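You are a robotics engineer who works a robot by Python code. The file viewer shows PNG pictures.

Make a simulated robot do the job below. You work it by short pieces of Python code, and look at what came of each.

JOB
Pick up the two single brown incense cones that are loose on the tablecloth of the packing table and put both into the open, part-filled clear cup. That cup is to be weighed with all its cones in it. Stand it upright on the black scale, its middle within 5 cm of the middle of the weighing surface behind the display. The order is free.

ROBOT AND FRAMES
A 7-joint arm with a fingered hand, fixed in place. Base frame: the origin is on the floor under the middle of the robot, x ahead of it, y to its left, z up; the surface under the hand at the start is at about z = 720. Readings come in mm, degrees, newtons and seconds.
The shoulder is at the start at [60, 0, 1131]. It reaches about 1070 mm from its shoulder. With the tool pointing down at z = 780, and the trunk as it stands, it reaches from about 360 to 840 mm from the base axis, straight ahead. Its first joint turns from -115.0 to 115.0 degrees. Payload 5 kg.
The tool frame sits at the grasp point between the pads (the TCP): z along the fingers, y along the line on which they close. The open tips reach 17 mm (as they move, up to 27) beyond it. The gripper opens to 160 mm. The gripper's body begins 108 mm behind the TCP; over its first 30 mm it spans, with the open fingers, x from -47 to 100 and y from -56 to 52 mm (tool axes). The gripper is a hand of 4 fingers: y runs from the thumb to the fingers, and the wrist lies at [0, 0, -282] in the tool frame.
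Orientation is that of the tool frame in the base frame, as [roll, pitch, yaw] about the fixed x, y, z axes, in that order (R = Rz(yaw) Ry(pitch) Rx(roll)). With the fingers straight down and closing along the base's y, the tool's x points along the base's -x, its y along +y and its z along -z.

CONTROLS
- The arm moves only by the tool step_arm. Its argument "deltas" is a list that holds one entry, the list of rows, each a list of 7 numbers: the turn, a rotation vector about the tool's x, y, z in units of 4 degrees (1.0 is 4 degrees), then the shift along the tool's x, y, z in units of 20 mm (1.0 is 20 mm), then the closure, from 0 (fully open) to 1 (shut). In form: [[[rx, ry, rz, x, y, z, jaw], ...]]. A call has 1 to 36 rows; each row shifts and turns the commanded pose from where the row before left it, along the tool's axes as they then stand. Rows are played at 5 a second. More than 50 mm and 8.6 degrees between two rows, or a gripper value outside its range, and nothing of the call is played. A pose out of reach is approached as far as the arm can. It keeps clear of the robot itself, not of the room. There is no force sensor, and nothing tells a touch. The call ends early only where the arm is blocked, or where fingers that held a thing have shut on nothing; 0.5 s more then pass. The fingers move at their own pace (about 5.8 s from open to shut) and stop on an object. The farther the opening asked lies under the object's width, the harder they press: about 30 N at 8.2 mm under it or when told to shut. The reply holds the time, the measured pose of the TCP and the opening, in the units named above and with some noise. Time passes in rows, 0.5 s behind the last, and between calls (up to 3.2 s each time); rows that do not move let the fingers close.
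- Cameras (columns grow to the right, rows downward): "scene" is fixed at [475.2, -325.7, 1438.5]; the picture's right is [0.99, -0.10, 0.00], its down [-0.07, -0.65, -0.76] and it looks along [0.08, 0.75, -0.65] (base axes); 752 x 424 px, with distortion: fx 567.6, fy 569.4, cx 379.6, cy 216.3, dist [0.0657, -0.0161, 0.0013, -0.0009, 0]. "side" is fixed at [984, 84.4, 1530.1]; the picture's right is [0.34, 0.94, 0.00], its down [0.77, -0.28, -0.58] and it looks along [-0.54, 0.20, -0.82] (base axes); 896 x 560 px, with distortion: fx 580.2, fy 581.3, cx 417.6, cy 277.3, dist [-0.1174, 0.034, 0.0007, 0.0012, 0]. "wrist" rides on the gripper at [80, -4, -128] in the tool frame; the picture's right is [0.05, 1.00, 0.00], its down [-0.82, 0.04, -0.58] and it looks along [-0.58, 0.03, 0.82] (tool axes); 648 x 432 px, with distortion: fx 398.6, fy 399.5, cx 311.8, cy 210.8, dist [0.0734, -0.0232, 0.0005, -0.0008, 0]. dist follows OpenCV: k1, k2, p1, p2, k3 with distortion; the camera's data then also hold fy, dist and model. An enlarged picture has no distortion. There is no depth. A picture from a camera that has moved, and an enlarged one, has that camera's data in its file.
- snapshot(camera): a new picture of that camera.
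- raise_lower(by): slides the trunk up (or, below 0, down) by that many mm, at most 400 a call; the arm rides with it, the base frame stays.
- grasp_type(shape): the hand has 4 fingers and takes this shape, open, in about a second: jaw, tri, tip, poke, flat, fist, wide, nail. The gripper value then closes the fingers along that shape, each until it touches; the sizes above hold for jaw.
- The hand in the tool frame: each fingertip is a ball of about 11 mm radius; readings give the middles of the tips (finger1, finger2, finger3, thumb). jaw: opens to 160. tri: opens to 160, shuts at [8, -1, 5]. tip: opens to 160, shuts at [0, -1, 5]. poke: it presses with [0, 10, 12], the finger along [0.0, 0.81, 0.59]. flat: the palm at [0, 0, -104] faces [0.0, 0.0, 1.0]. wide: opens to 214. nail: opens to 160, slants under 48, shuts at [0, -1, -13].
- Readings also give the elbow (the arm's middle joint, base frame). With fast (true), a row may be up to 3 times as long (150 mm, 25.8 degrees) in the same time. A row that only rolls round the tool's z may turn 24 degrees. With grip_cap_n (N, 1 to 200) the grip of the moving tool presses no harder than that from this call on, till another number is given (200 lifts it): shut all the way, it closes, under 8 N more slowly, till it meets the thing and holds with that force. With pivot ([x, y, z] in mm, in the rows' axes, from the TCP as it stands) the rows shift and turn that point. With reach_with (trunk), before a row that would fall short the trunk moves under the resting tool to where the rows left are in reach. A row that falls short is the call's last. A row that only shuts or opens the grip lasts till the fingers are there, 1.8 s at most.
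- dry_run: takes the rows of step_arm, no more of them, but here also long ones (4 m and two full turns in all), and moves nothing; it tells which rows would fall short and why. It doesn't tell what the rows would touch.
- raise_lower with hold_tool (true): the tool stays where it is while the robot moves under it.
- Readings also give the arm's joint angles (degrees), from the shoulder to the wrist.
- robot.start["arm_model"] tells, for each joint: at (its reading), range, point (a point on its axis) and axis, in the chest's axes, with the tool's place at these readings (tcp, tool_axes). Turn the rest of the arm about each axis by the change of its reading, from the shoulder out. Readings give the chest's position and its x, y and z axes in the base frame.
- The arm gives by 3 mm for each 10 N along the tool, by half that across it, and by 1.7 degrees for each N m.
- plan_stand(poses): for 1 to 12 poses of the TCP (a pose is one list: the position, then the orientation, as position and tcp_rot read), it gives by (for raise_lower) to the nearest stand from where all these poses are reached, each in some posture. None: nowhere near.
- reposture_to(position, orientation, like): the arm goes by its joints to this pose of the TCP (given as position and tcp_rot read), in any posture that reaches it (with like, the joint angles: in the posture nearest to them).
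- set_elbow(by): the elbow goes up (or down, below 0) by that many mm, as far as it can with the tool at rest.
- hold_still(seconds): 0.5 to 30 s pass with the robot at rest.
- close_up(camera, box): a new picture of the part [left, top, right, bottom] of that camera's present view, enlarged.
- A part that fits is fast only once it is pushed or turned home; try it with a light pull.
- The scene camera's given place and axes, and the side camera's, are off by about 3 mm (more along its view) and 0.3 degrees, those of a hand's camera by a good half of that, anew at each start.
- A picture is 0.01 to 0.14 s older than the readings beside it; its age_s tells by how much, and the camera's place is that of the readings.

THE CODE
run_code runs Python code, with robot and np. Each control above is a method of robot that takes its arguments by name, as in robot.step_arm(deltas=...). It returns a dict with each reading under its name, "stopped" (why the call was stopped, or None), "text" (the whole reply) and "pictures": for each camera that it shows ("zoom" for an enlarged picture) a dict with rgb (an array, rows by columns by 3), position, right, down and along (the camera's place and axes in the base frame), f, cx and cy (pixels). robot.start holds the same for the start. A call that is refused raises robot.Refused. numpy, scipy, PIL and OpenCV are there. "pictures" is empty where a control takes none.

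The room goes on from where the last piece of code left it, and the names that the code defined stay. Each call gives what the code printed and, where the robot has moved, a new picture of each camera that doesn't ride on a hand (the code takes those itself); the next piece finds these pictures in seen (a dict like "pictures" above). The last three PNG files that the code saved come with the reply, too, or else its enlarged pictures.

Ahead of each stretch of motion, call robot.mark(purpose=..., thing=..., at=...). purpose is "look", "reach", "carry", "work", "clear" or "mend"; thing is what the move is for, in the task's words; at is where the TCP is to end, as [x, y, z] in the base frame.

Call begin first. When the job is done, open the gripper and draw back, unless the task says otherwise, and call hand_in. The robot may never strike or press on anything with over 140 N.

Request:
begin()

```text
The code runs in /workdir/runs/start0.
time_s: 0.0
position: [275.2, 525.2, 955.0]
tcp_rot: [180.0, 0.0, 180.0]
finger_gap: 159.9
shape: jaw
fingertips: [[29.8, 90.0, 6.3], [0.0, 89.9, 6.7], [-29.9, 90.1, 7.3], [0.8, -92.0, 4.0]]
joint angles: [-53.5, 31.8, 18.7, 96.7, -29.1, 62.7, -30.1]
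elbow: [191.4, 197.1, 1440.6]
trunk travel left (down, up): [-740.0, 250.0]
chest position: [0.4, 0.6, 1130.1]
chest axes: [[1.0, 0.0004, 0.0], [-0.0004, 1.0, -0.0002], [0.0, 0.0002, 1.0]]
at 0 s; pictures: scene, side
```

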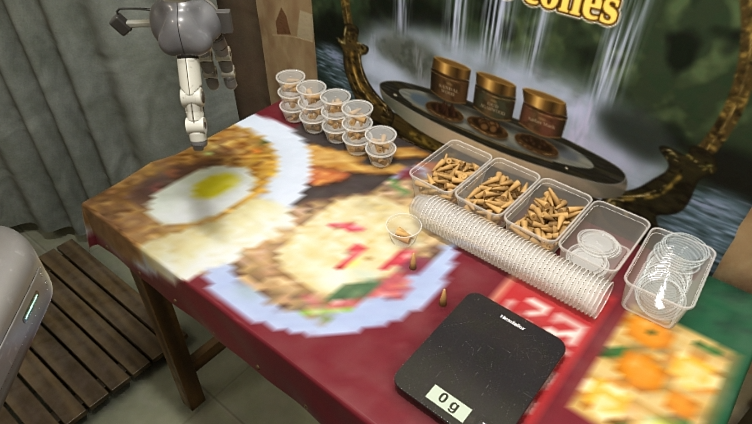

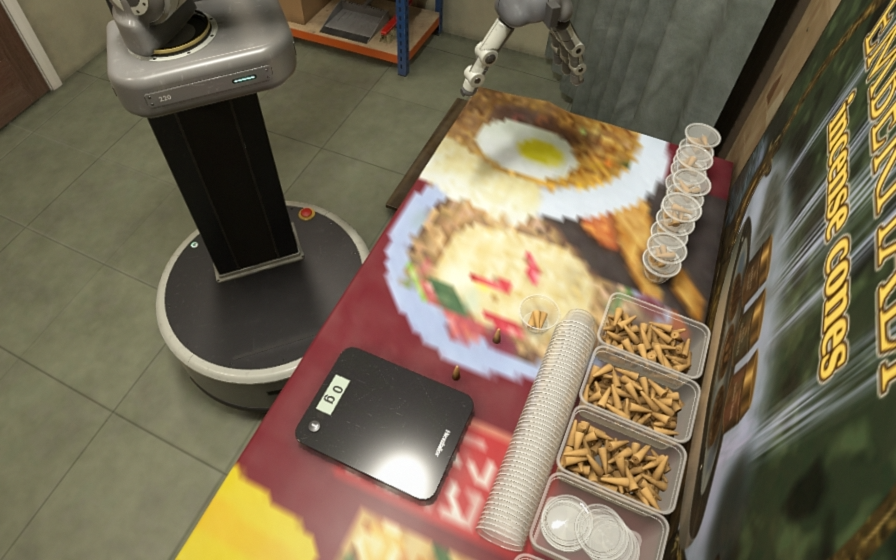

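```python
print(robot.start.keys())
print(robot.start['arm_model'])
for k,v in robot.start['pictures'].items():
    print(k,{a:b for a,b in v.items() if a!='rgb'})
from PIL import Image
z1=robot.close_up(camera='scene',box=[370,195,490,315])
z2=robot.close_up(camera='side',box=[440,275,570,395])
for n,z in (('z1',z1),('z2',z2)):
    p=z['pictures']['zoom']; print({a:b for a,b in p.items() if a!='rgb'},p['rgb'].shape)
    Image.fromarray(p['rgb']).save(n+'.png')
```

```text
dict_keys(['stopped', 'text', 'time_s', 'position', 'tcp_rot', 'finger_gap', 'shape', 'fingertips', 'joint angles', 'elbow', 'trunk travel left (down, up)', 'chest position', 'chest axes', 'pictures', 'arm_model'])
{'at': [-53.52, 31.79, 18.67, 96.67, -29.05, 62.67, -30.14], 'range': [[-112.0, 112.0], [-18.0, 155.0], [-147.0, 147.0], [2.0, 147.0], [-164.0, 164.0], [-164.0, 164.0], [-172.0, 172.0]], 'point': [[60.0, -0.3, -99.9], [60.0, -0.3, 0.1], [96.3, 48.9, 98.7], [189.9, 196.7, 309.2], [226.3, 315.6, 265.6], [275.4, 525.0, 106.7], [275.4, 525.0, 36.7]], 'axis': [[0.0, 0.0002, -1.0], [-0.804, 0.5946, 0.0001], [0.3132, 0.4234, 0.8501], [-0.9235, 0.3444, 0.1687], [0.1835, 0.7831, -0.5942], [-0.7489, 0.4347, -0.5001], [0.0001, 0.0003, -1.0]], 'slides': [False, False, False, False, False, False, False], 'tcp': [275.4, 525.1, -175.0], 'tool_axes': [[-1.0, -0.0004, -0.0001], [-0.0004, 1.0, 0.0003], [0.0001, 0.0003, -1.0]]}
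scene {'position': array([ 475.2, -325.7, 1438.5]), 'right': array([ 0.9948, -0.1015,  0.    ]), 'down': array([-0.0665, -0.6512, -0.756 ]), 'along': array([ 0.0767,  0.7521, -0.6546]), 'f': 567.6, 'cx': 379.6, 'cy': 216.3, 'fy': 569.4, 'dist': array([ 0.0657, -0.0161,  0.0013, -0.0009,  0.    ]), 'model': 'radial', 'age_s': 0.021}
wrist {'position': array([ 195.7,  521.2, 1084.8]), 'right': array([-5.210e-02,  9.986e-01, -4.000e-04]), 'down': array([0.8147, 0.0427, 0.5783]), 'along': array([ 0.5775,  0.0298, -0.8158]), 'f': 398.6, 'cx': 311.8, 'cy': 210.8, 'fy': 399.5, 'dist': array([ 0.0734, -0.0232,  0.0005, -0.0008,  0.    ]), 'model': 'radial', 'age_s': 0.032}
side {'position': array([ 984. ,   84.4, 1530.1]), 'right': array([0.3436, 0.9391, 0.    ]), 'down': array([ 0.7661, -0.2803, -0.5784]), 'along': array([-0.5431,  0.1987, -0.8158]), 'f': 580.2, 'cx': 417.6, 'cy': 277.3, 'fy': 581.3, 'dist': array([-0.1174,  0.034 ,  0.0007,  0.0012,  0.    ]), 'model': 'radial', 'age_s': 0.034}
{'position': array([ 475.2, -325.7, 1438.5]), 'right': array([ 0.9948, -0.1015,  0.    ]), 'down': array([-0.0665, -0.6512, -0.756 ]), 'along': array([ 0.0767,  0.7521, -0.6546]), 'f': 1999.7, 'cx': 198.7, 'cy': 74.7, 'age_s': 0.021} (421, 752, 3)
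{'position': array([ 984. ,   84.4, 1530.1]), 'right': array([0.3436, 0.9391, 0.    ]), 'down': array([ 0.7661, -0.2803, -0.5784]), 'along': array([-0.5431,  0.1987, -0.8158]), 'f': 2696.5, 'cx': 37.7, 'cy': 10.8, 'age_s': 0.034} (563, 896, 3)
at 0 s; pictures: z1.png, z2.png
```

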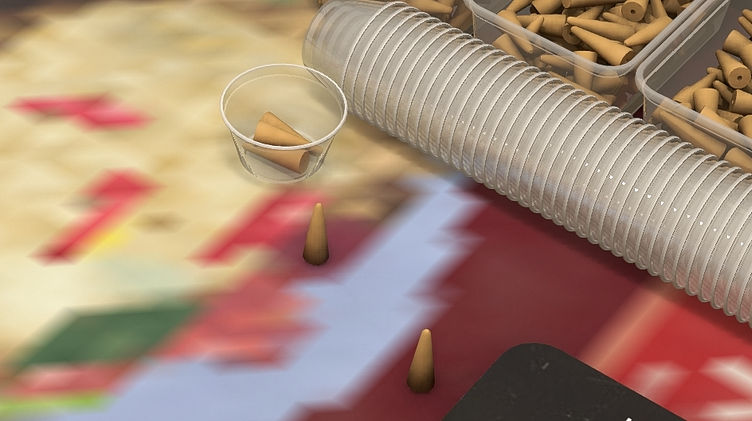

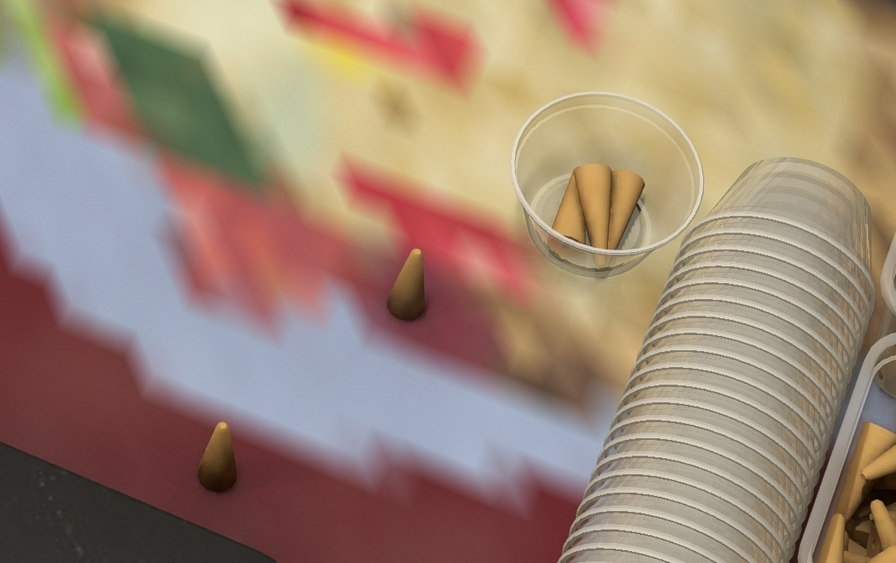

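```python
import cv2
from scipy.spatial.transform import Rotation as Rot
def ray(p,u,v):
    if 'dist' in p and p['dist'] is not None:
        K=np.array([[p['f'],0,p['cx']],[0,p.get('fy',p['f']),p['cy']],[0,0,1]])
        x,y=cv2.undistortPoints(np.array([[[u,v]]],float),K,np.array(p['dist'],float))[0,0]
    else:
        x,y=(u-p['cx'])/p['f'],(v-p['cy'])/p.get('fy',p['f'])
    d=np.array(p['along'])+x*np.array(p['right'])+y*np.array(p['down'])
    return np.array(p['position'],float),d/np.linalg.norm(d)
def tri(*rs):
    A=np.zeros((3,3));b=np.zeros(3)
    for o,d in rs:
        M=np.eye(3)-np.outer(d,d);A+=M;b+=M@o
    X=np.linalg.solve(A,b)
    return X,[round(float(np.linalg.norm(np.cross(X-o,d))),2) for o,d in rs]
def onz(p,u,v,z):
    o,d=ray(p,u,v);return o+d*(z-o[2])/d[2]
def proj(p,X):
    X=np.atleast_2d(X)-np.array(p['position'])
    c=np.stack([X@np.array(p['right']),X@np.array(p['down']),X@np.array(p['along'])],1)
    K=np.array([[p['f'],0,p['cx']],[0,p.get('fy',p['f']),p['cy']],[0,0,1]])
    dist=np.array(p['dist'],float) if p.get('dist') is not None else np.zeros(5)
    return cv2.projectPoints(c,np.zeros(3),np.zeros(3),K,dist)[0][:,0]
np.set_printoptions(precision=1,suppress=True)
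P1=z1['pictures']['zoom'];P2=z2['pictures']['zoom']
for n,a,b in (('A tip',(319,204),(417,251)),('A base',(315.5,256),(406.5,305)),('B tip',(426.5,331),(222.5,424)),('B base',(420.5,384),(217,476)),('cup rim',(284,107),(608,173))):
    print(n,*tri(ray(P1,*a),ray(P2,*b)))
def zoom(cam,box,name=None):
    p=robot.close_up(camera=cam,box=box)['pictures']['zoom']
    if name: Image.fromarray(p['rgb']).save(name+'.png')
    return p
P3=zoom('scene',[370,280,620,424],'z3')
P4=zoom('side',[260,340,520,505],'z4')
Image.fromarray(robot.start['pictures']['wrist']['rgb']).save('w.png')
```

```text
A tip [603.4 357.3 756.1] [0.11, 0.11]
A base [603.3 358.1 719. ] [0.04, 0.04]
B tip [639.9 272.5 755.1] [0.65, 0.65]
B base [640.1 272.8 717.7] [0.5, 0.5]
cup rim [596.5 431.8 753.4] [0.0, 0.0]
at 0 s; pictures: z3.png, z4.png, w.png
```

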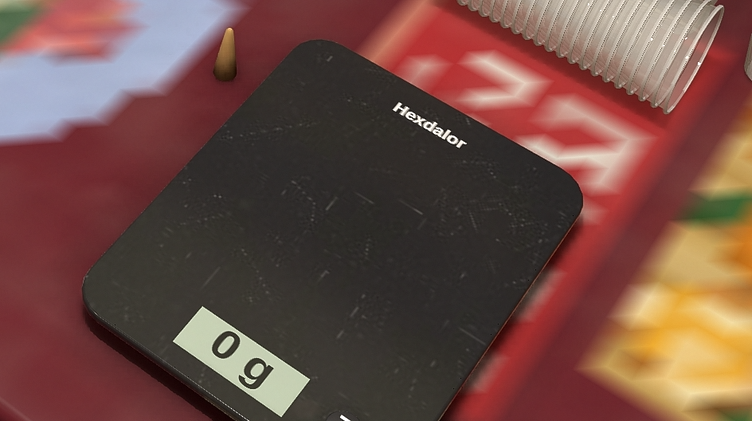

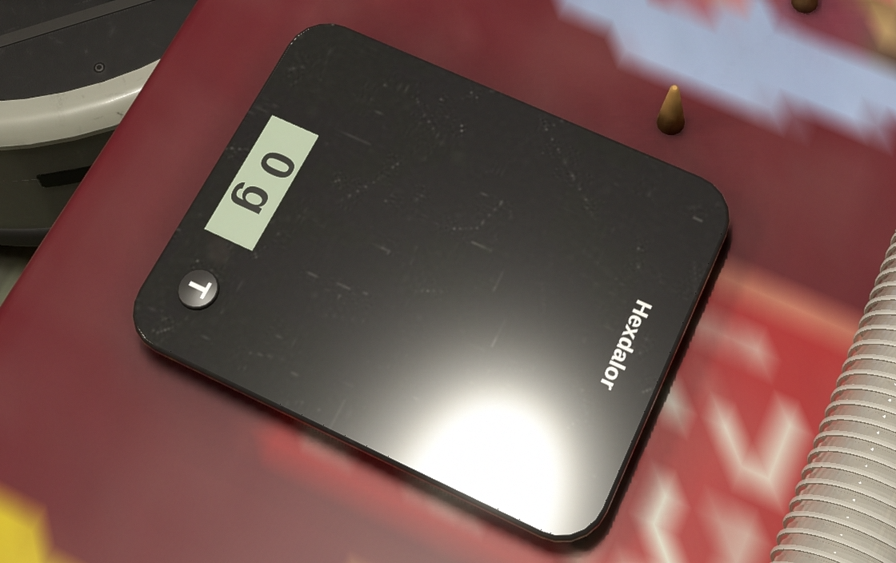

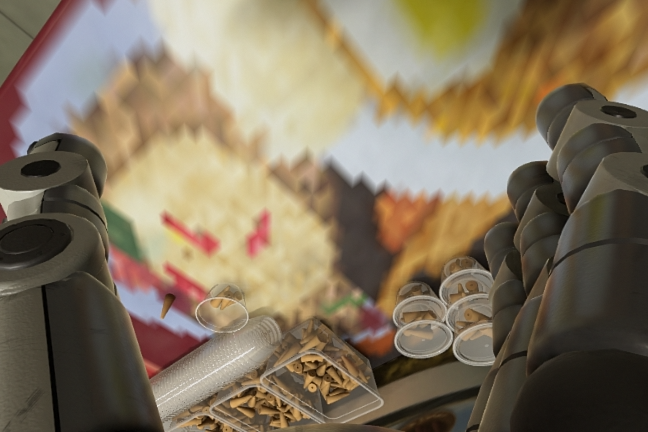

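```python
for a,b in (((203,307),(319,135)),((310,379),(252,250)),((283,416),(205,229)),((173,341),(272,115)),((395,103),(651,304))):
    print(*tri(ray(P3,*a),ray(P4,*b)))
P5=zoom('scene',[374,205,444,255],'z5')
P6=zoom('side',[505,285,595,345],'z6')
P7=zoom('wrist',[140,265,290,355],'z7')
print(P5['f'],P6['f'],P7['f'])
```

```text
[598.7 117.2 735.4] [0.97, 0.97]
[641.1  74.6 735.6] [0.94, 0.94]
[624.7  57.8 735.6] [1.01, 1.01]
[581.6 100.2 735.5] [0.6, 0.6]
[722.7 228.9 735.6] [0.4, 0.4]
4793.3 5393.0 1748.4
at 0 s; pictures: z5.png, z6.png, z7.png
```

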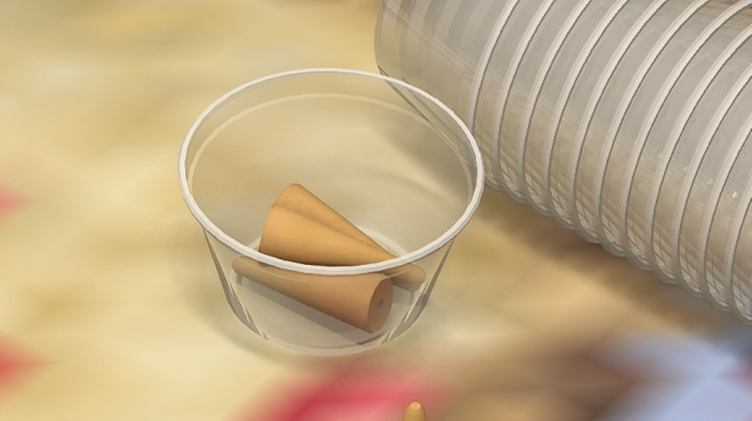

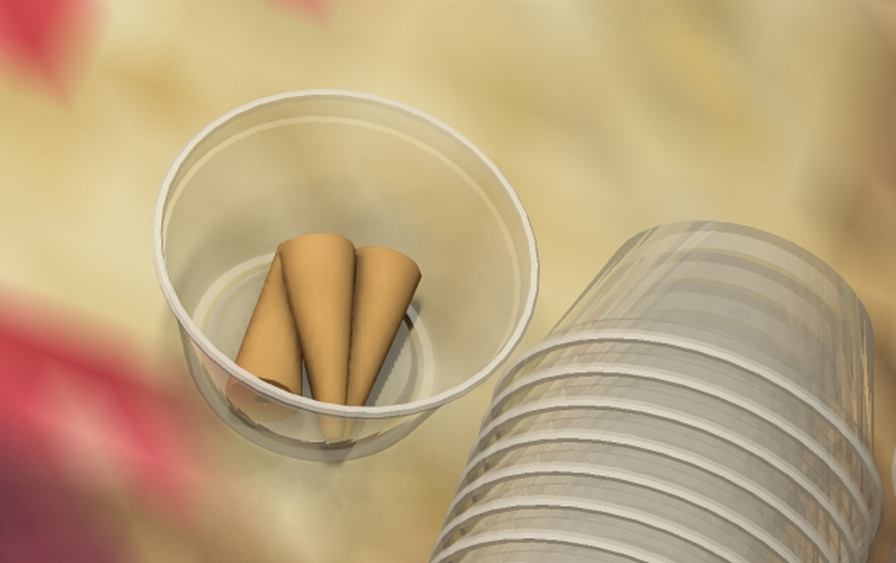

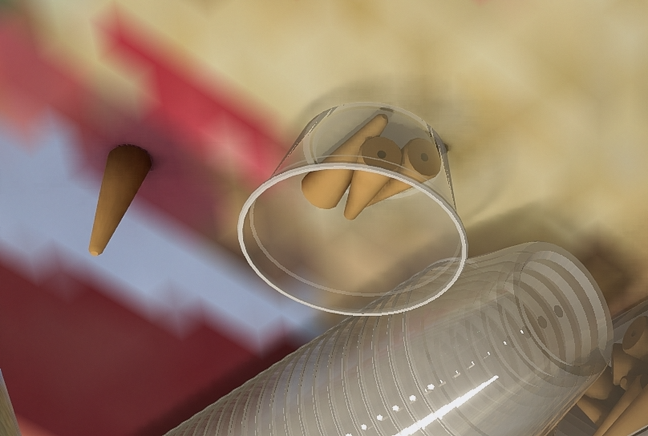

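```python
from scipy.optimize import least_squares
def fitc(pts):
    pts=np.array(pts)[:,:2]
    r=least_squares(lambda q:np.linalg.norm(pts-q[:2],axis=1)-q[2],[*pts.mean(0),30]);return r.x,np.abs(r.fun).max()
r5=[(179,168),(330,68),(485,175),(335,274),(220,243),(450,240)]
r6=[(154,230),(320,89),(540,272),(370,418),(200,350),(490,160)]
r7=[(237,225),(340,163),(468,250),(365,316)]
for z in (751,753.5,756):
    print(z,[fitc([onz(p,*a,z) for a in r]) for p,r in ((P5,r5),(P6,r6),(P7,r7))])
print('A tip w',*tri(ray(P1,319,204),ray(P2,417,251),ray(P7,95,253)))
print(onz(P7,130,157,719))
# scale outline
for a in [(325,24),(292,42),(137,305),(148,345),(545,538),(600,520),(728,225),(705,180),(198,289)]:
    print(a,onz(P4,*a,735.5))
def ortho(p,z,x0=480,x1=860,y0=0,y1=560,s=2):
    xs=np.arange(x0,x1,1/s);ys=np.arange(y1,y0,-1/s)
    X,Y=np.meshgrid(xs,ys)
    uv=proj(p,np.stack([X.ravel(),Y.ravel(),np.full(X.size,z)],1)).astype(np.float32)
    im=cv2.remap(p['rgb'],uv[:,0].reshape(X.shape),uv[:,1].reshape(X.shape),cv2.INTER_LINEAR)
    for x in range(500,x1,50):
        cv2.line(im,(int((x-x0)*s),0),(int((x-x0)*s),im.shape[0]),(0,255,255),1);cv2.putText(im,str(x),(int((x-x0)*s),12),0,.4,(255,255,255))
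    for y in range(y0,y1,50):
        cv2.line(im,(0,int((y1-y)*s)),(im.shape[1],int((y1-y)*s)),(0,255,255),1);cv2.putText(im,str(y),(0,int((y1-y)*s)),0,.4,(255,255,255))
    return im
Pa=zoom('scene',[330,170,650,424]);Pb=zoom('side',[270,270,700,560])
Image.fromarray(np.hstack([ortho(Pa,750),ortho(Pb,750)])).save('o.png')
```

```text
751 [(array([596.8, 435.5,  33.2]), np.float64(0.5241321599211304)), (array([594.9, 432.7,  32.8]), np.float64(0.41949463432412415)), (array([597.1, 430.1,  32.9]), np.float64(0.027249912067517812))]
753.5 [(array([596.4, 432.7,  33.1]), np.float64(0.5222262249981782)), (array([596.1, 431.6,  32.7]), np.float64(0.41814854704788473)), (array([594.1, 430.8,  32.6]), np.float64(0.02704582343473305))]
756 [(array([595.9, 429.9,  33. ]), np.float64(0.5203202894918277)), (array([597.4, 430.4,  32.6]), np.float64(0.41680245962133)), (array([591.1, 431.5,  32.4]), np.float64(0.026841734848609633))]
A tip w [602.8 357.6 754.7] [1.1, 0.25, 1.2]
[600.3 357.2 719. ]
(325, 24) [544.5 136.4 735.5]
(292, 42) [548.3 119.3 735.5]
(137, 305) [647.3  22.7 735.5]
(148, 345) [666.   23.1 735.5]
(545, 538) [797.1 153.6 735.5]
(600, 520) [798.2 176.7 735.5]
(728, 225) [700.9 274.3 735.5]
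(705, 180) [677.9 273.1 735.5]
(198, 289) [649.4  48.9 735.5]
at 0 s; pictures: o.png
```

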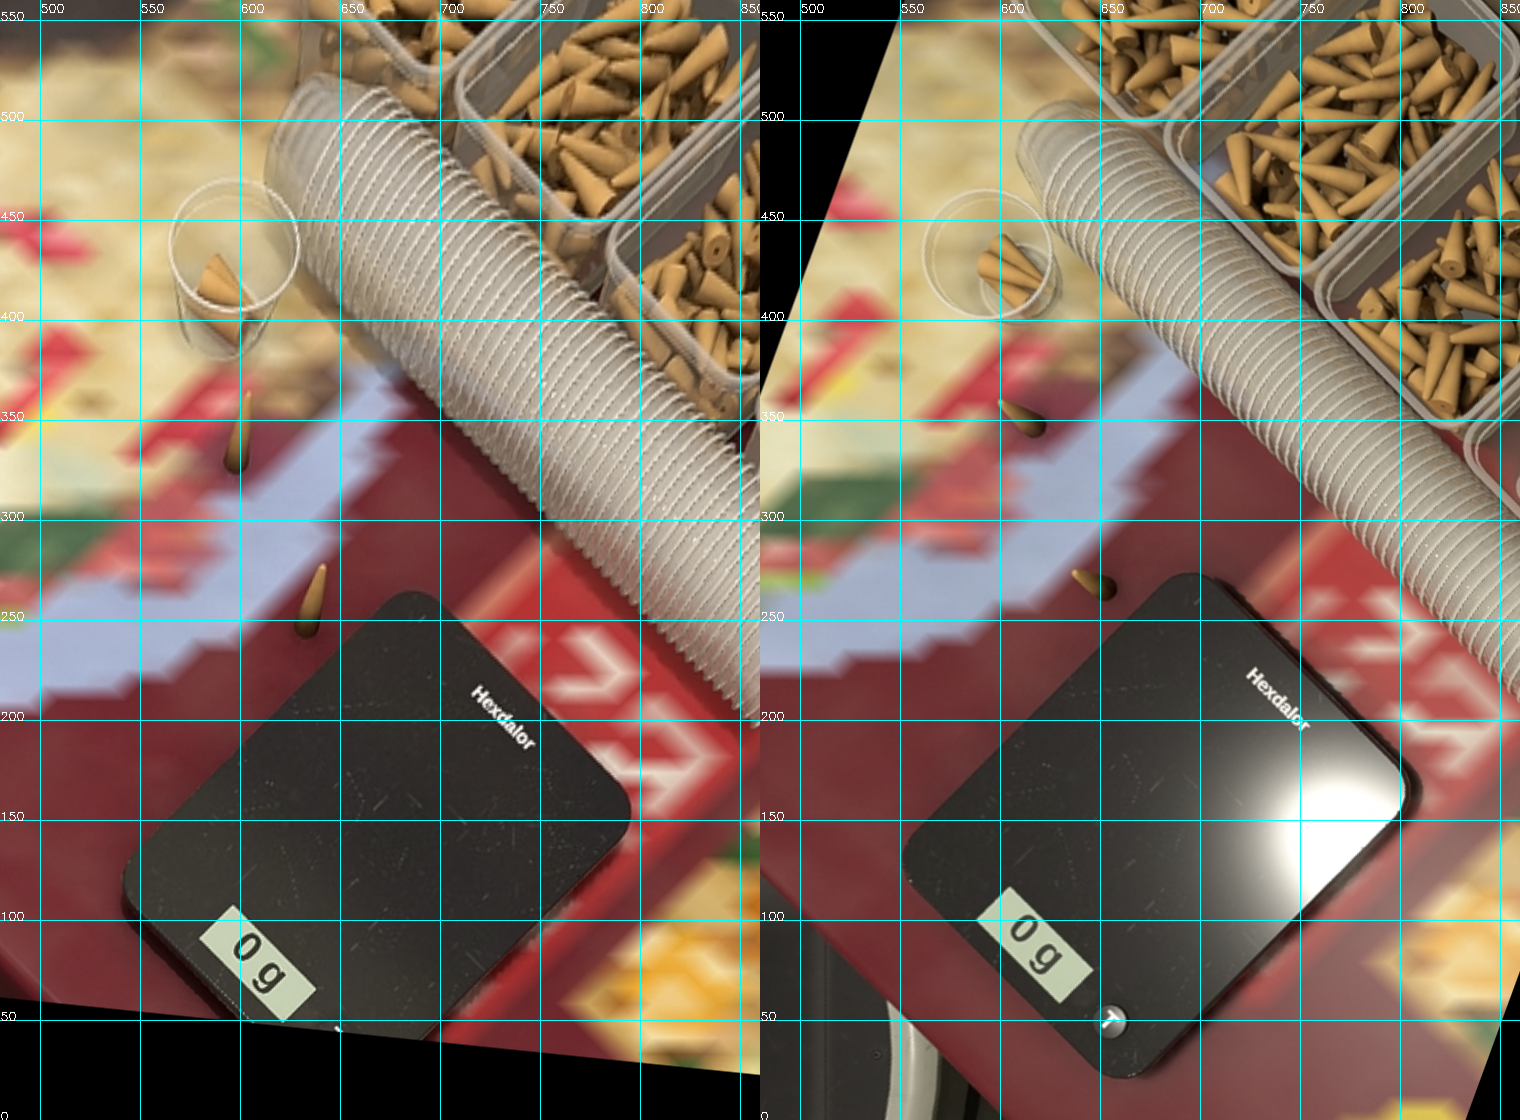

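```python
robot.mark(purpose='reach',thing='loose incense cone nearest the cup',at=[603,358,741])
r=robot.grasp_type(shape='tip')
print(r['text'])
zoom('side',[430,0,630,125],'z1');zoom('scene',[70,0,340,160],'z2')
Image.fromarray(robot.snapshot(camera='wrist')['pictures']['wrist']['rgb']).save('w.png')
```

```text
time_s: 0.9
position: [275.5, 525.1, 955.0]
tcp_rot: [180.0, 0.0, 180.0]
finger_gap: 159.9
shape: tip
fingertips: [[30.3, 121.9, -13.5], [0.0, 89.9, 6.7], [-30.0, 122.3, -13.1], [-0.4, -92.6, 3.8]]
joint angles: [-53.5, 31.8, 18.7, 96.7, -29.0, 62.7, -30.1]
elbow: [191.4, 197.1, 1440.6]
trunk travel left (down, up): [-740.0, 250.0]
chest position: [0.4, 0.6, 1130.1]
chest axes: [[1.0, -0.0001, 0.0], [0.0001, 1.0, -0.0003], [0.0, 0.0003, 1.0]]
at 1 s; pictures: scene, side, z1.png, z2.png, w.png
```

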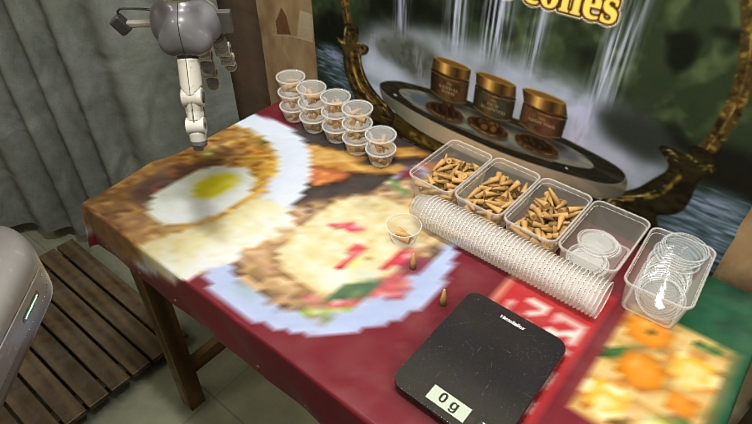

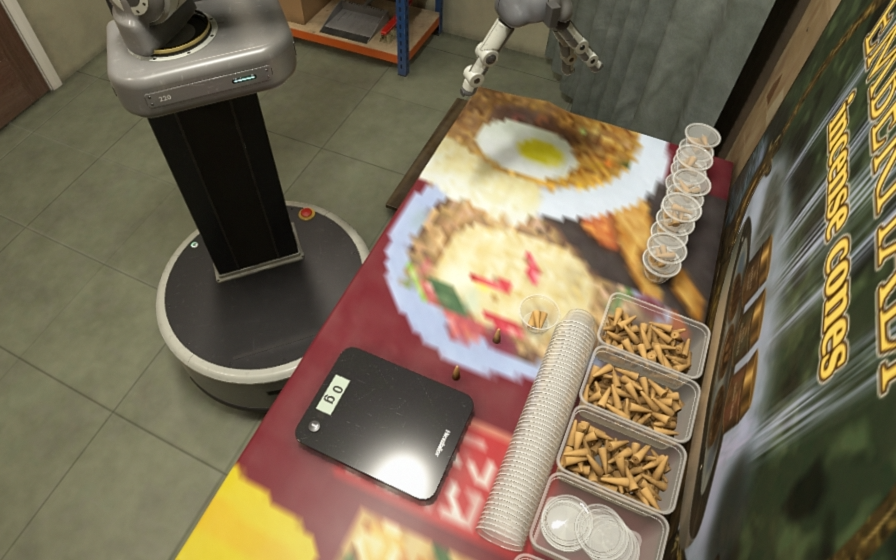

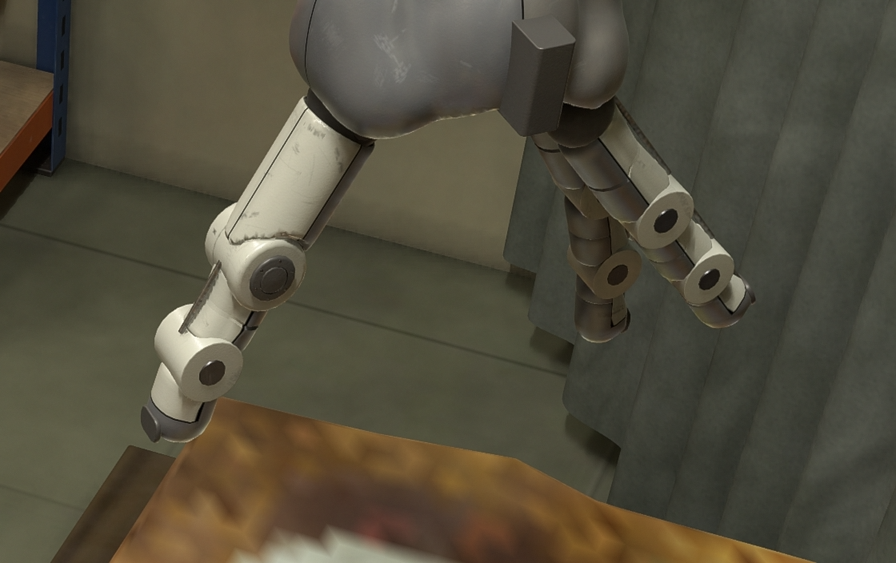

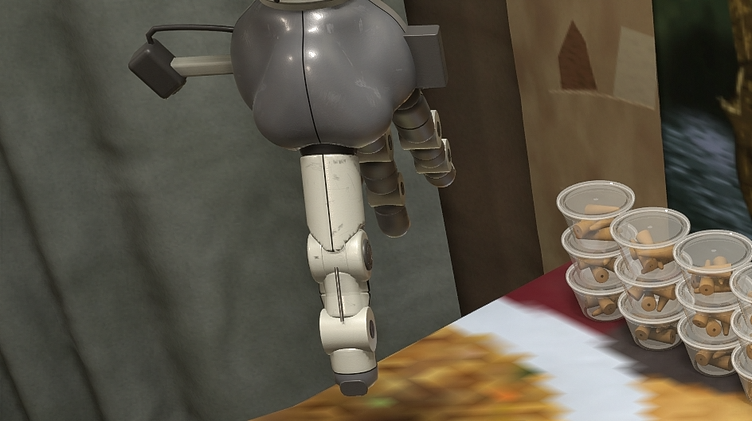

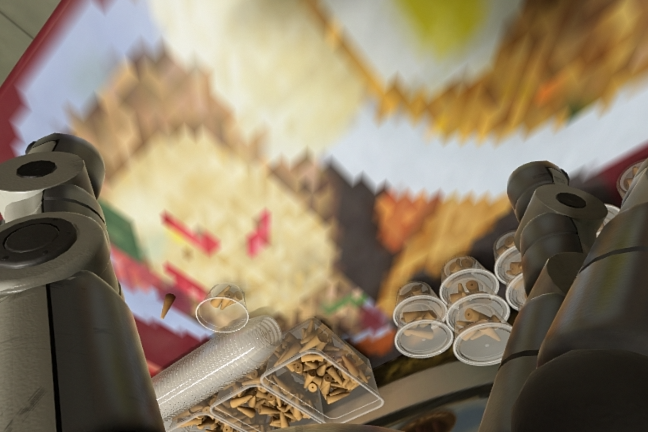

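```python
from scipy.spatial.transform import Slerp
from scipy.interpolate import PchipInterpolator
def RR(yaw,pitch=0,roll=180): return Rot.from_euler('xyz',[roll,pitch,yaw],degrees=True)
state={'p':np.array(r['position'],float),'R':RR(180),'j':0.0}
def mkrows(poses,p=None,R=None):
    p=state['p'] if p is None else p; R=state['R'] if R is None else R
    rows=[]
    for q,S,j in poses:
        rows.append([*((R.inv()*S).as_rotvec(degrees=True)/4),*(R.inv().apply(np.array(q,float)-p)/20),float(j)])
        p,R=np.array(q,float),S
    return [[float(x) for x in row] for row in rows]
pl=[([603,358,800],RR(265),.8),([603,358,741],RR(265),.8),([603,358,790],RR(265),.8),([596,431,780],RR(265),.8),([640,273,800],RR(300),.8),([640,273,741],RR(300),.8)]
for n in (2,4,6):
    print(robot.dry_run(deltas=[mkrows(pl[:n])])['text'])
```

```text
every row is in reach
fingertips at the last pose, as now bent (base frame): [[479.0, 339.0, 755.0], [513.0, 366.0, 735.0], [484.0, 399.0, 755.0], [696.0, 350.0, 738.0]]
every row is in reach
fingertips at the last pose, as now bent (base frame): [[472.0, 412.0, 794.0], [506.0, 439.0, 774.0], [477.0, 472.0, 794.0], [689.0, 423.0, 777.0]]
every row is in reach
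fingertips at the last pose, as now bent (base frame): [[549.0, 186.0, 755.0], [562.0, 228.0, 735.0], [519.0, 238.0, 755.0], [721.0, 320.0, 738.0]]
at 1 s; pictures: scene, side
```

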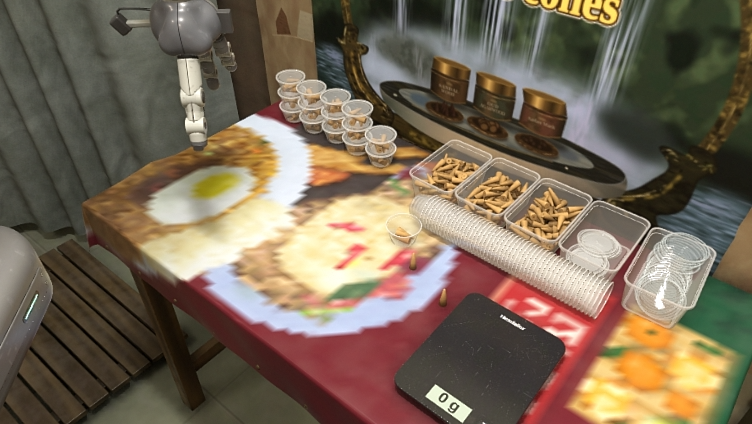

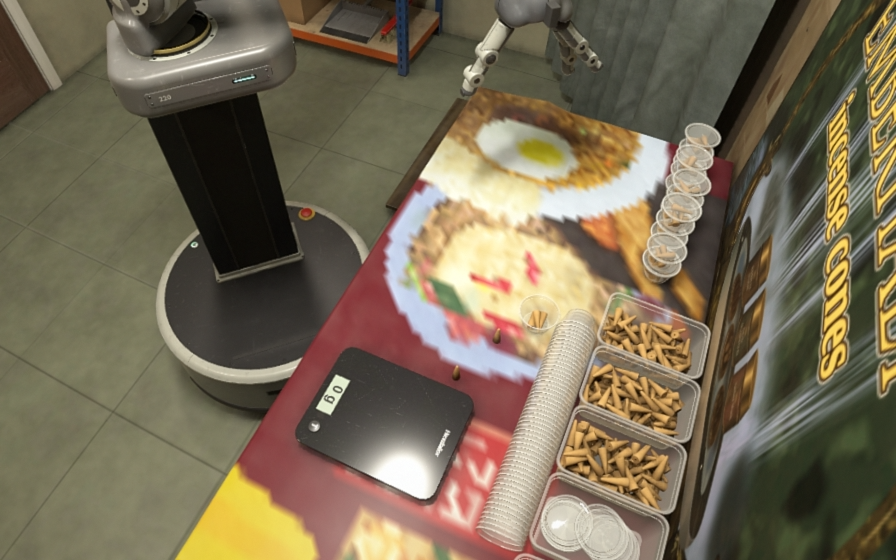

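```python
def path(wps,n):
    """wps: list of (pos,yaw,closure); smooth eased path from the present commanded pose"""
    P=np.array([state['p']]+[w[0] for w in wps],float)
    Y=np.array([state['yaw']]+[w[1] for w in wps],float)
    J=np.array([state['j']]+[w[2] for w in wps],float)
    s=np.r_[0,np.cumsum(np.linalg.norm(np.diff(P,axis=0),axis=1)+1e-3)];s/=s[-1]
    t=np.arange(1,n+1)/n; e=t*t*(3-2*t)
    fp,fy=PchipInterpolator(s,P),PchipInterpolator(s,Y)
    ts=np.interp(s,np.r_[0,e],np.r_[0,t])
    return [(fp(a),float(fy(a)),float(np.interp(b,ts,J))) for a,b in zip(e,t)]
def play(ps,**kw):
    rows=mkrows([(p,RR(y),j) for p,y,j in ps])
    r=robot.step_arm(deltas=[rows],**kw)
    state.update(p=np.array(ps[-1][0],float),R=RR(ps[-1][1]),yaw=ps[-1][1],j=ps[-1][2])
    print(r['text']);print('stopped',r['stopped'],'cmd',state['p'],state['yaw'])
    return r
def tips(r):
    return Rot.from_euler('xyz',r['tcp_rot'],degrees=True).apply(r['fingertips'])+r['position']
def zat(cam,X,half,name=None):
    p=robot.snapshot(camera=cam)['pictures'][cam]
    u,v=proj(p,X)[0];h,w=p['rgb'].shape[:2];hv=half*h/w
    u=np.clip(u,half,w-half);v=np.clip(v,hv,h-hv)
    return zoom(cam,[int(u-half),int(v-hv),int(u+half),int(v+hv)],name)
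state['yaw']=180
A=np.array([602.8,357.7,719]);B=np.array([640,272.7,718]);C=np.array([596,431.5,754])
r=play(path([([560,372,850],250,.7),([A[0],A[1],790],255,.775)],24))
print(tips(r))
Q1=zat('scene',A+[0,0,45],80,'z1');Q2=zat('side',A+[0,0,45],80,'z2');Q3=zat('wrist',A+[0,0,40],130,'z3')
```

```text
time_s: 6.2
position: [604.0, 356.9, 790.7]
tcp_rot: [-179.9, 0.1, -105.2]
finger_gap: 35.9
shape: tip
fingertips: [[29.6, 124.4, -15.3], [0.2, 29.4, 6.0], [-30.6, 124.8, -14.9], [0.1, -31.3, 3.7]]
joint angles: [-17.4, 58.3, 25.2, 79.0, -43.9, 57.1, -128.9]
elbow: [391.0, 119.9, 1303.8]
joints allow a turn about the tool's z of: [360.0, -50.0]
trunk travel left (down, up): [-740.0, 250.0]
chest position: [0.7, 0.6, 1130.1]
chest axes: [[1.0, 0.0, -0.0003], [0.0, 1.0, -0.0003], [0.0003, 0.0003, 1.0]]
stopped None cmd [602.8 357.7 790. ] 255.00000000000003
[[476.2 360.9 805.7]
 [575.6 364.4 784.6]
 [491.6 419.1 805.4]
 [634.2 348.6 787.1]]
at 6 s; pictures: scene, side, z1.png, z2.png, z3.png
```

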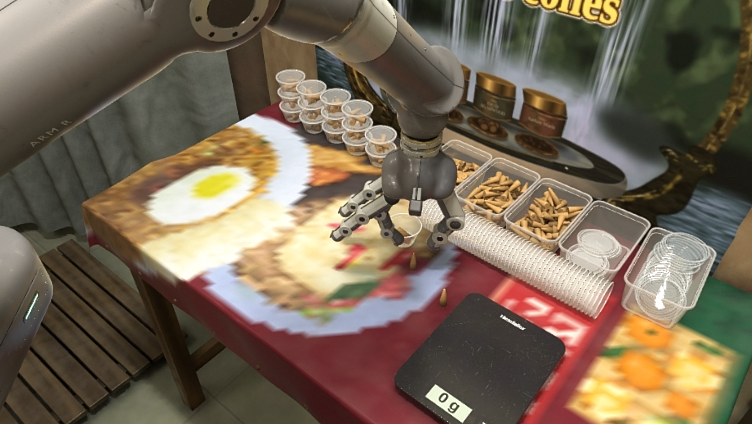

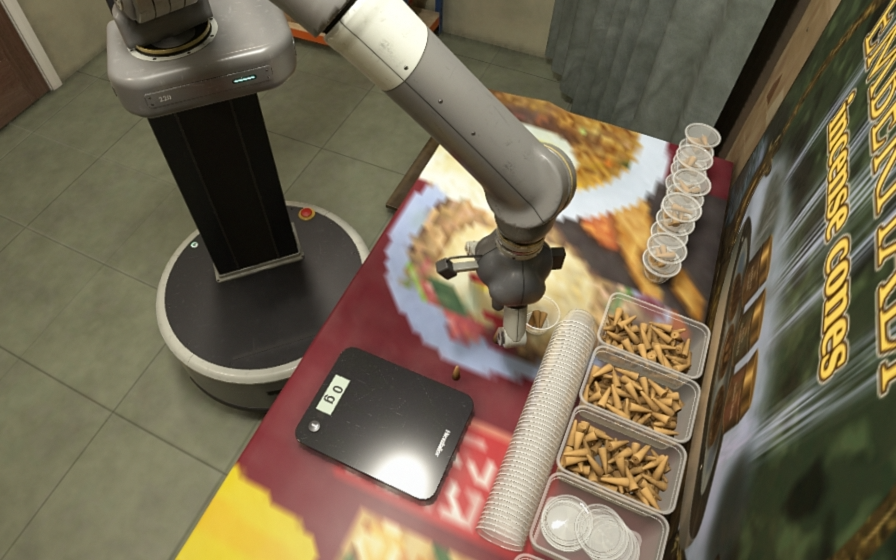

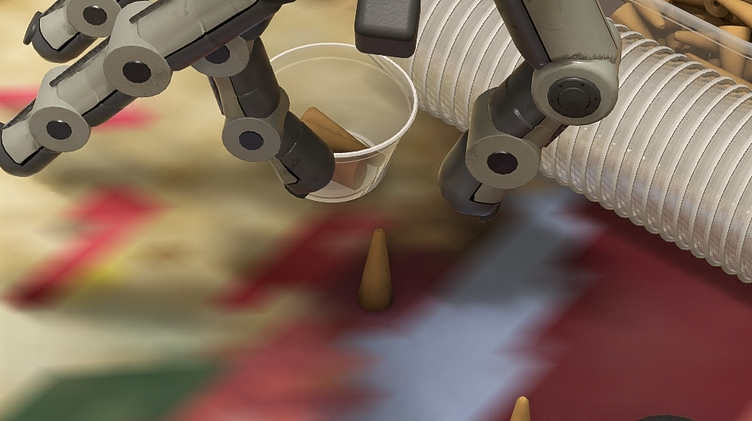

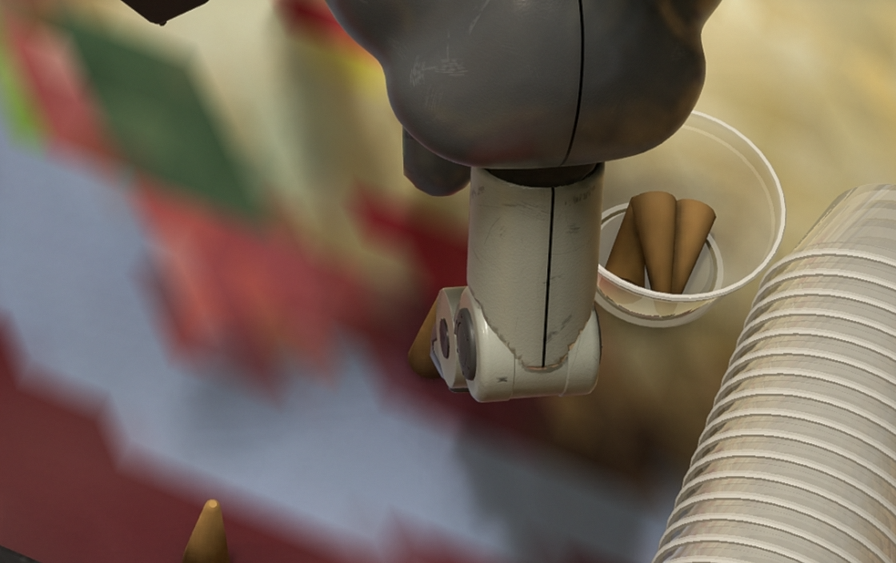

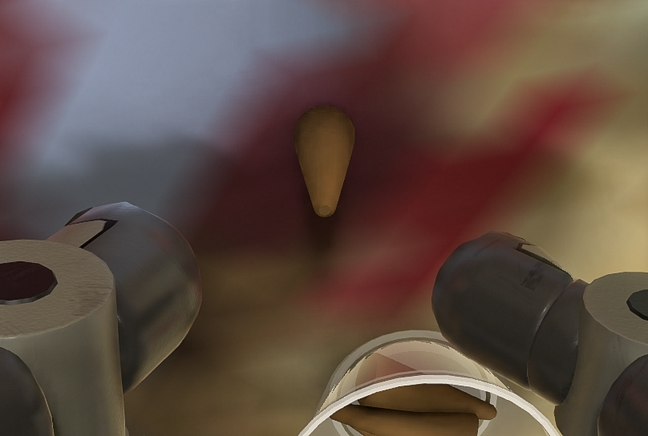

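```python
def overlay(p,r,pts,name):
    im=p['rgb'].copy()
    for X,rad in list(zip(tips(r),(11,11,11,13)))+[(x,1) for x in pts]:
        d=(np.array(X)-p['position'])@p['along'];u,v=proj(p,X)[0]
        if abs(u)<3000 and abs(v)<3000: cv2.circle(im,(int(round(u)),int(round(v))),int(round(rad*p['f']/d)),(0,255,0),1)
    Image.fromarray(im).save(name+'.png')
overlay(Q1,r,[A,A+[0,0,36]],'z1');overlay(Q3,r,[A,A+[0,0,36]],'z3')
print(tri(ray(P1,319,204),ray(P2,417,251),ray(Q3,324,210)))
print(onz(Q3,324,210,755),onz(Q3,324.5,133,719),onz(Q3,324,210,756.5),onz(Q3,324.5,133,720.5))
print(Q3['position'], 60/Q3['f']*np.linalg.norm(A-Q3['position']))
for i in range(3):
    s=robot.snapshot(camera='wrist');print(s.get('position'),s['pictures']['wrist']['position'])
Image.fromarray(s['pictures']['wrist']['rgb']).save('w.png')
```

```text
(array([603.2, 357.5, 755.8]), [0.32, 0.1, 0.35])
[603.1 358.2 755. ] [602.8 358.1 719. ] [602.9 357.4 756.5] [602.7 357.5 720.5]
[586.9 279.2 919.5] 12.938820793437879
None [586.9 279.2 919.5]
None [586.9 279.2 919.5]
None [586.9 279.2 919.5]
at 6 s; pictures: z1.png, z3.png, w.png
```

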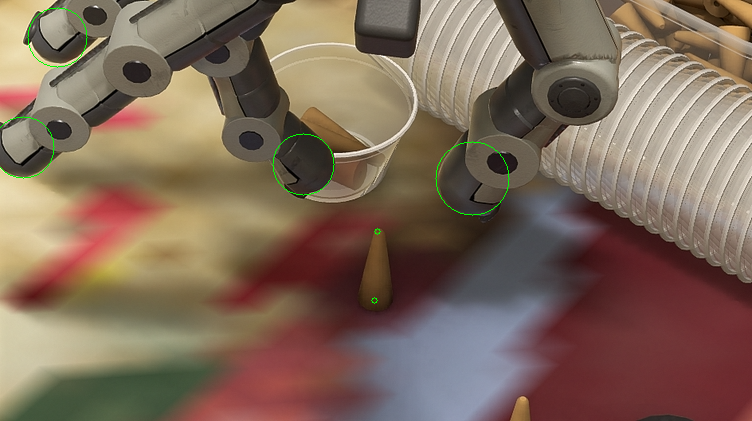

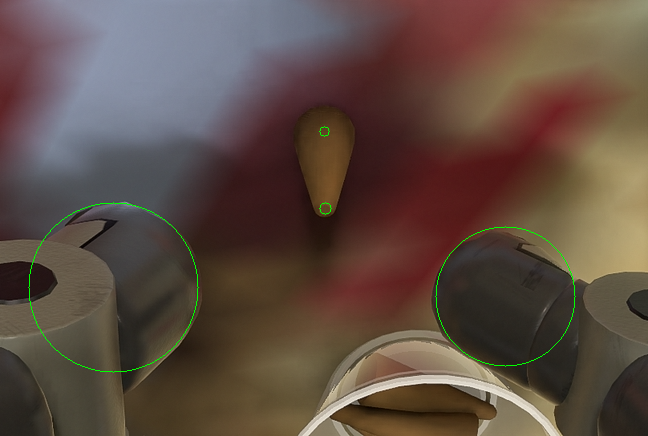

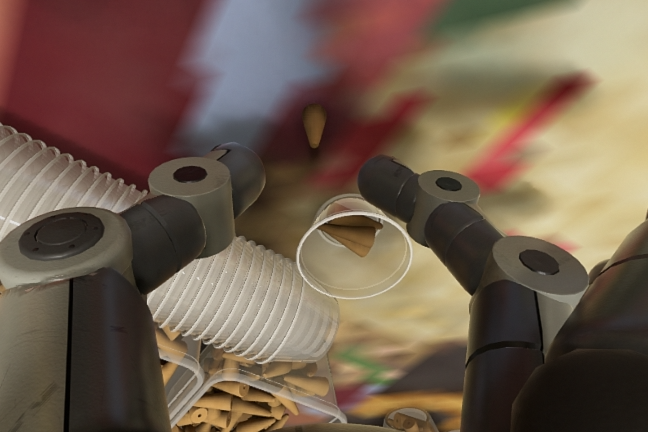

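```python
A=np.array([603,357.6,720])
state['p']=np.array(r['position'],float)
r=play(path([([A[0]-.3,A[1],742.5],255,.86)],6),grip_cap_n=5)
print(tips(r))
Q1=zat('scene',A+[0,0,25],60,'z1');Q3=zat('wrist',A+[0,0,18],110,'z3')
```

```text
time_s: 7.9
position: [601.8, 358.4, 743.5]
tcp_rot: [-180.0, 0.0, -104.8]
finger_gap: 22.0
shape: tip
fingertips: [[30.2, 122.4, -12.1], [-0.2, 21.0, 6.1], [-30.2, 121.3, -12.4], [0.2, -23.8, 4.1]]
joint angles: [-18.4, 63.1, 24.1, 77.5, -44.6, 53.5, -127.3]
elbow: [398.9, 126.7, 1273.4]
joints allow a turn about the tool's z of: [360.0, -50.0]
trunk travel left (down, up): [-740.0, 250.0]
chest position: [0.5, 0.5, 1130.1]
chest axes: [[1.0, 0.0, 0.0], [0.0, 1.0, -0.0002], [0.0, 0.0002, 1.0]]
stopped None cmd [602.7 357.6 742.5] 255.0
[[475.7 360.5 755.6]
 [581.5 364.  737.4]
 [492.2 418.6 755.9]
 [624.8 352.1 739.4]]
at 8 s; pictures: scene, side, z1.png, z3.png
```

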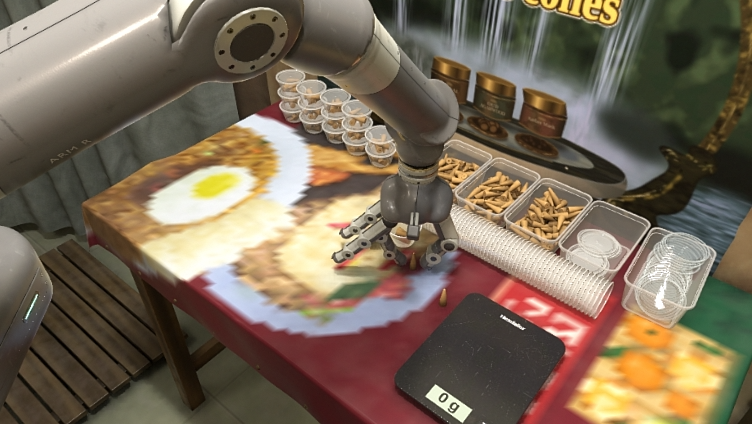

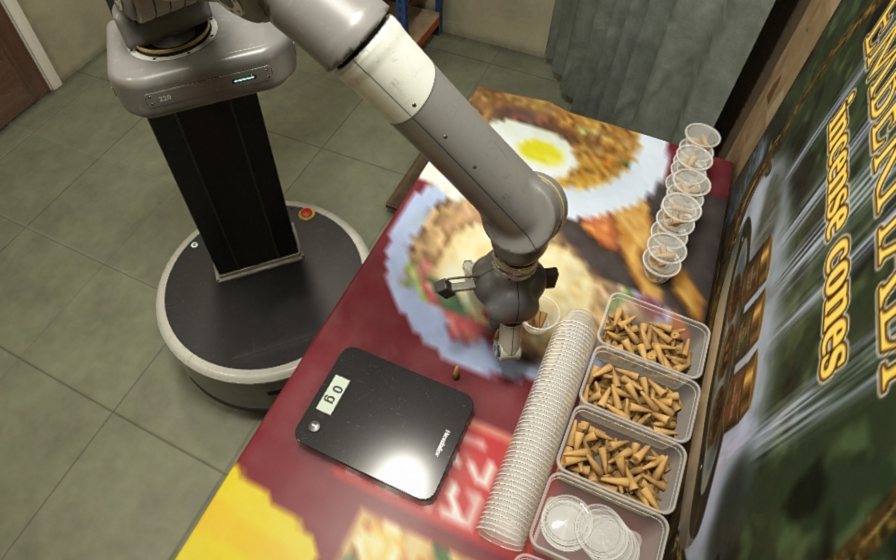

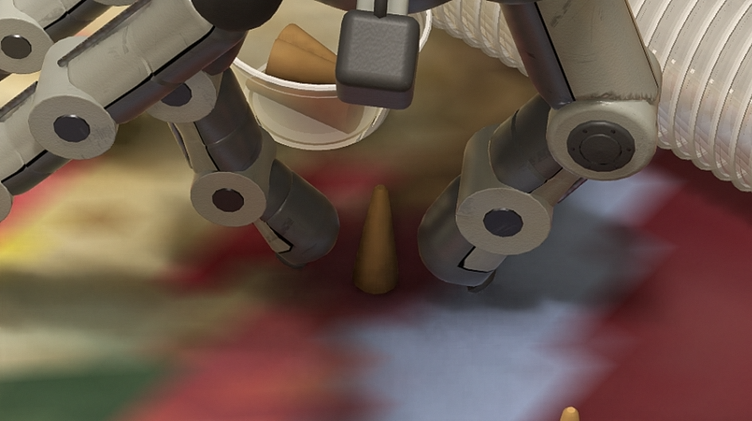

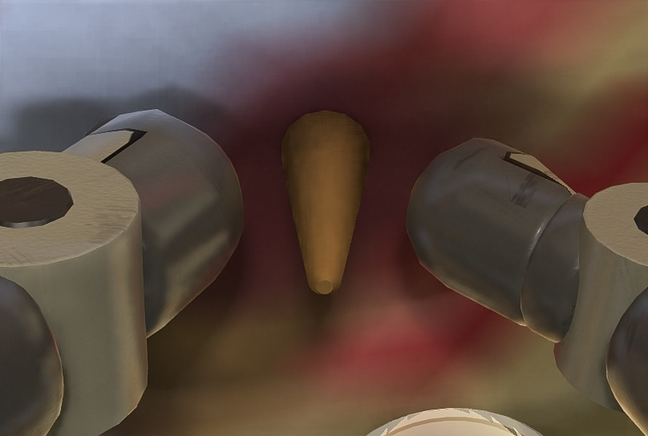

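```python
state['p']=np.array(r['position'],float)
r=play([(state['p'],255,1.0)],grip_cap_n=5)
Q1=zat('scene',A+[0,0,25],60,'z1');Q3=zat('wrist',A+[0,0,18],110,'z3')
```

```text
time_s: 9.4
position: [601.8, 358.4, 743.8]
tcp_rot: [-180.0, 0.0, -104.8]
finger_gap: 3.3
shape: tip
fingertips: [[29.9, 114.4, -5.8], [-0.7, 11.5, 6.4], [-30.0, 113.4, -5.8], [0.1, -14.8, 3.9]]
joint angles: [-18.4, 63.0, 24.1, 77.5, -44.6, 53.5, -127.3]
elbow: [397.1, 131.1, 1271.4]
joints allow a turn about the tool's z of: [360.0, -50.0]
trunk travel left (down, up): [-740.0, 250.0]
chest position: [0.5, 0.5, 1130.1]
chest axes: [[1.0, 0.0, -0.0001], [0.0, 1.0, -0.0002], [0.0001, 0.0002, 1.0]]
stopped None cmd [601.8 358.4 743.5] 255
at 9 s; pictures: scene, side, z1.png, z3.png
```

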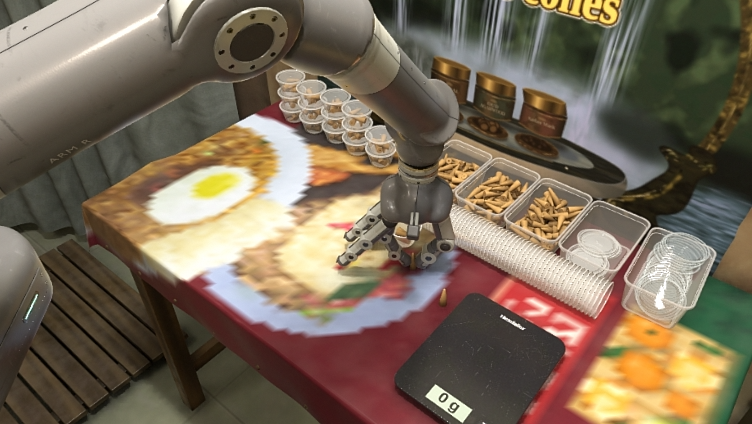

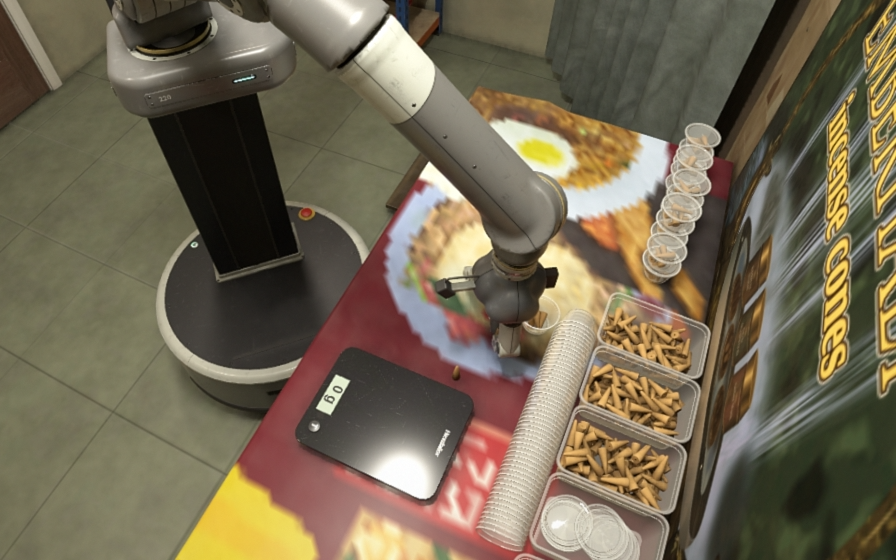

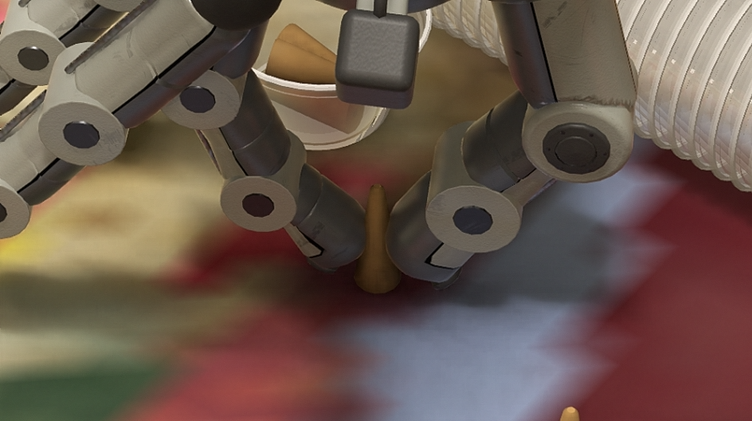

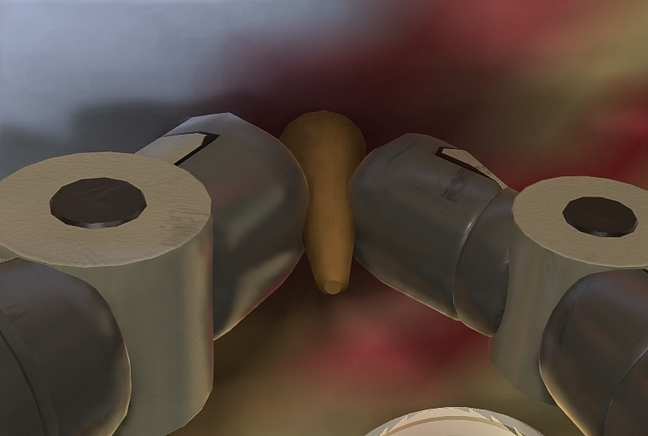

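```python
robot.mark(purpose='carry',thing='first loose incense cone, into the open clear cup',at=[595,432,770])
p0=state['p'].copy()
r=play(path([(p0+[0,0,25],255,1),([600,385,793],255,1),([595,432,790],255,1)],12))
Q1=zat('scene',C+[0,0,5],60,'z1');Q2=zat('side',C+[0,0,0],70,'z2');Q3=zat('wrist',C+[0,0,0],130,'z3')
```

```text
time_s: 12.2
position: [594.0, 432.8, 788.5]
tcp_rot: [-180.0, -0.1, -104.8]
finger_gap: 2.9
shape: tip
fingertips: [[29.1, 112.1, -3.7], [-0.7, 11.5, 6.4], [-29.8, 111.8, -4.4], [0.1, -14.8, 3.9]]
joint angles: [-25.1, 63.3, 25.0, 68.3, -44.9, 63.3, -128.2]
elbow: [382.9, 168.0, 1272.0]
joints allow a turn about the tool's z of: [360.0, -50.0]
trunk travel left (down, up): [-740.0, 250.0]
chest position: [0.4, 0.8, 1130.1]
chest axes: [[1.0, 0.0, 0.0], [0.0, 1.0, -0.0004], [0.0, 0.0004, 1.0]]
stopped None cmd [595. 432. 790.] 255.0
at 12 s; pictures: scene, side, z1.png, z2.png, z3.png
```

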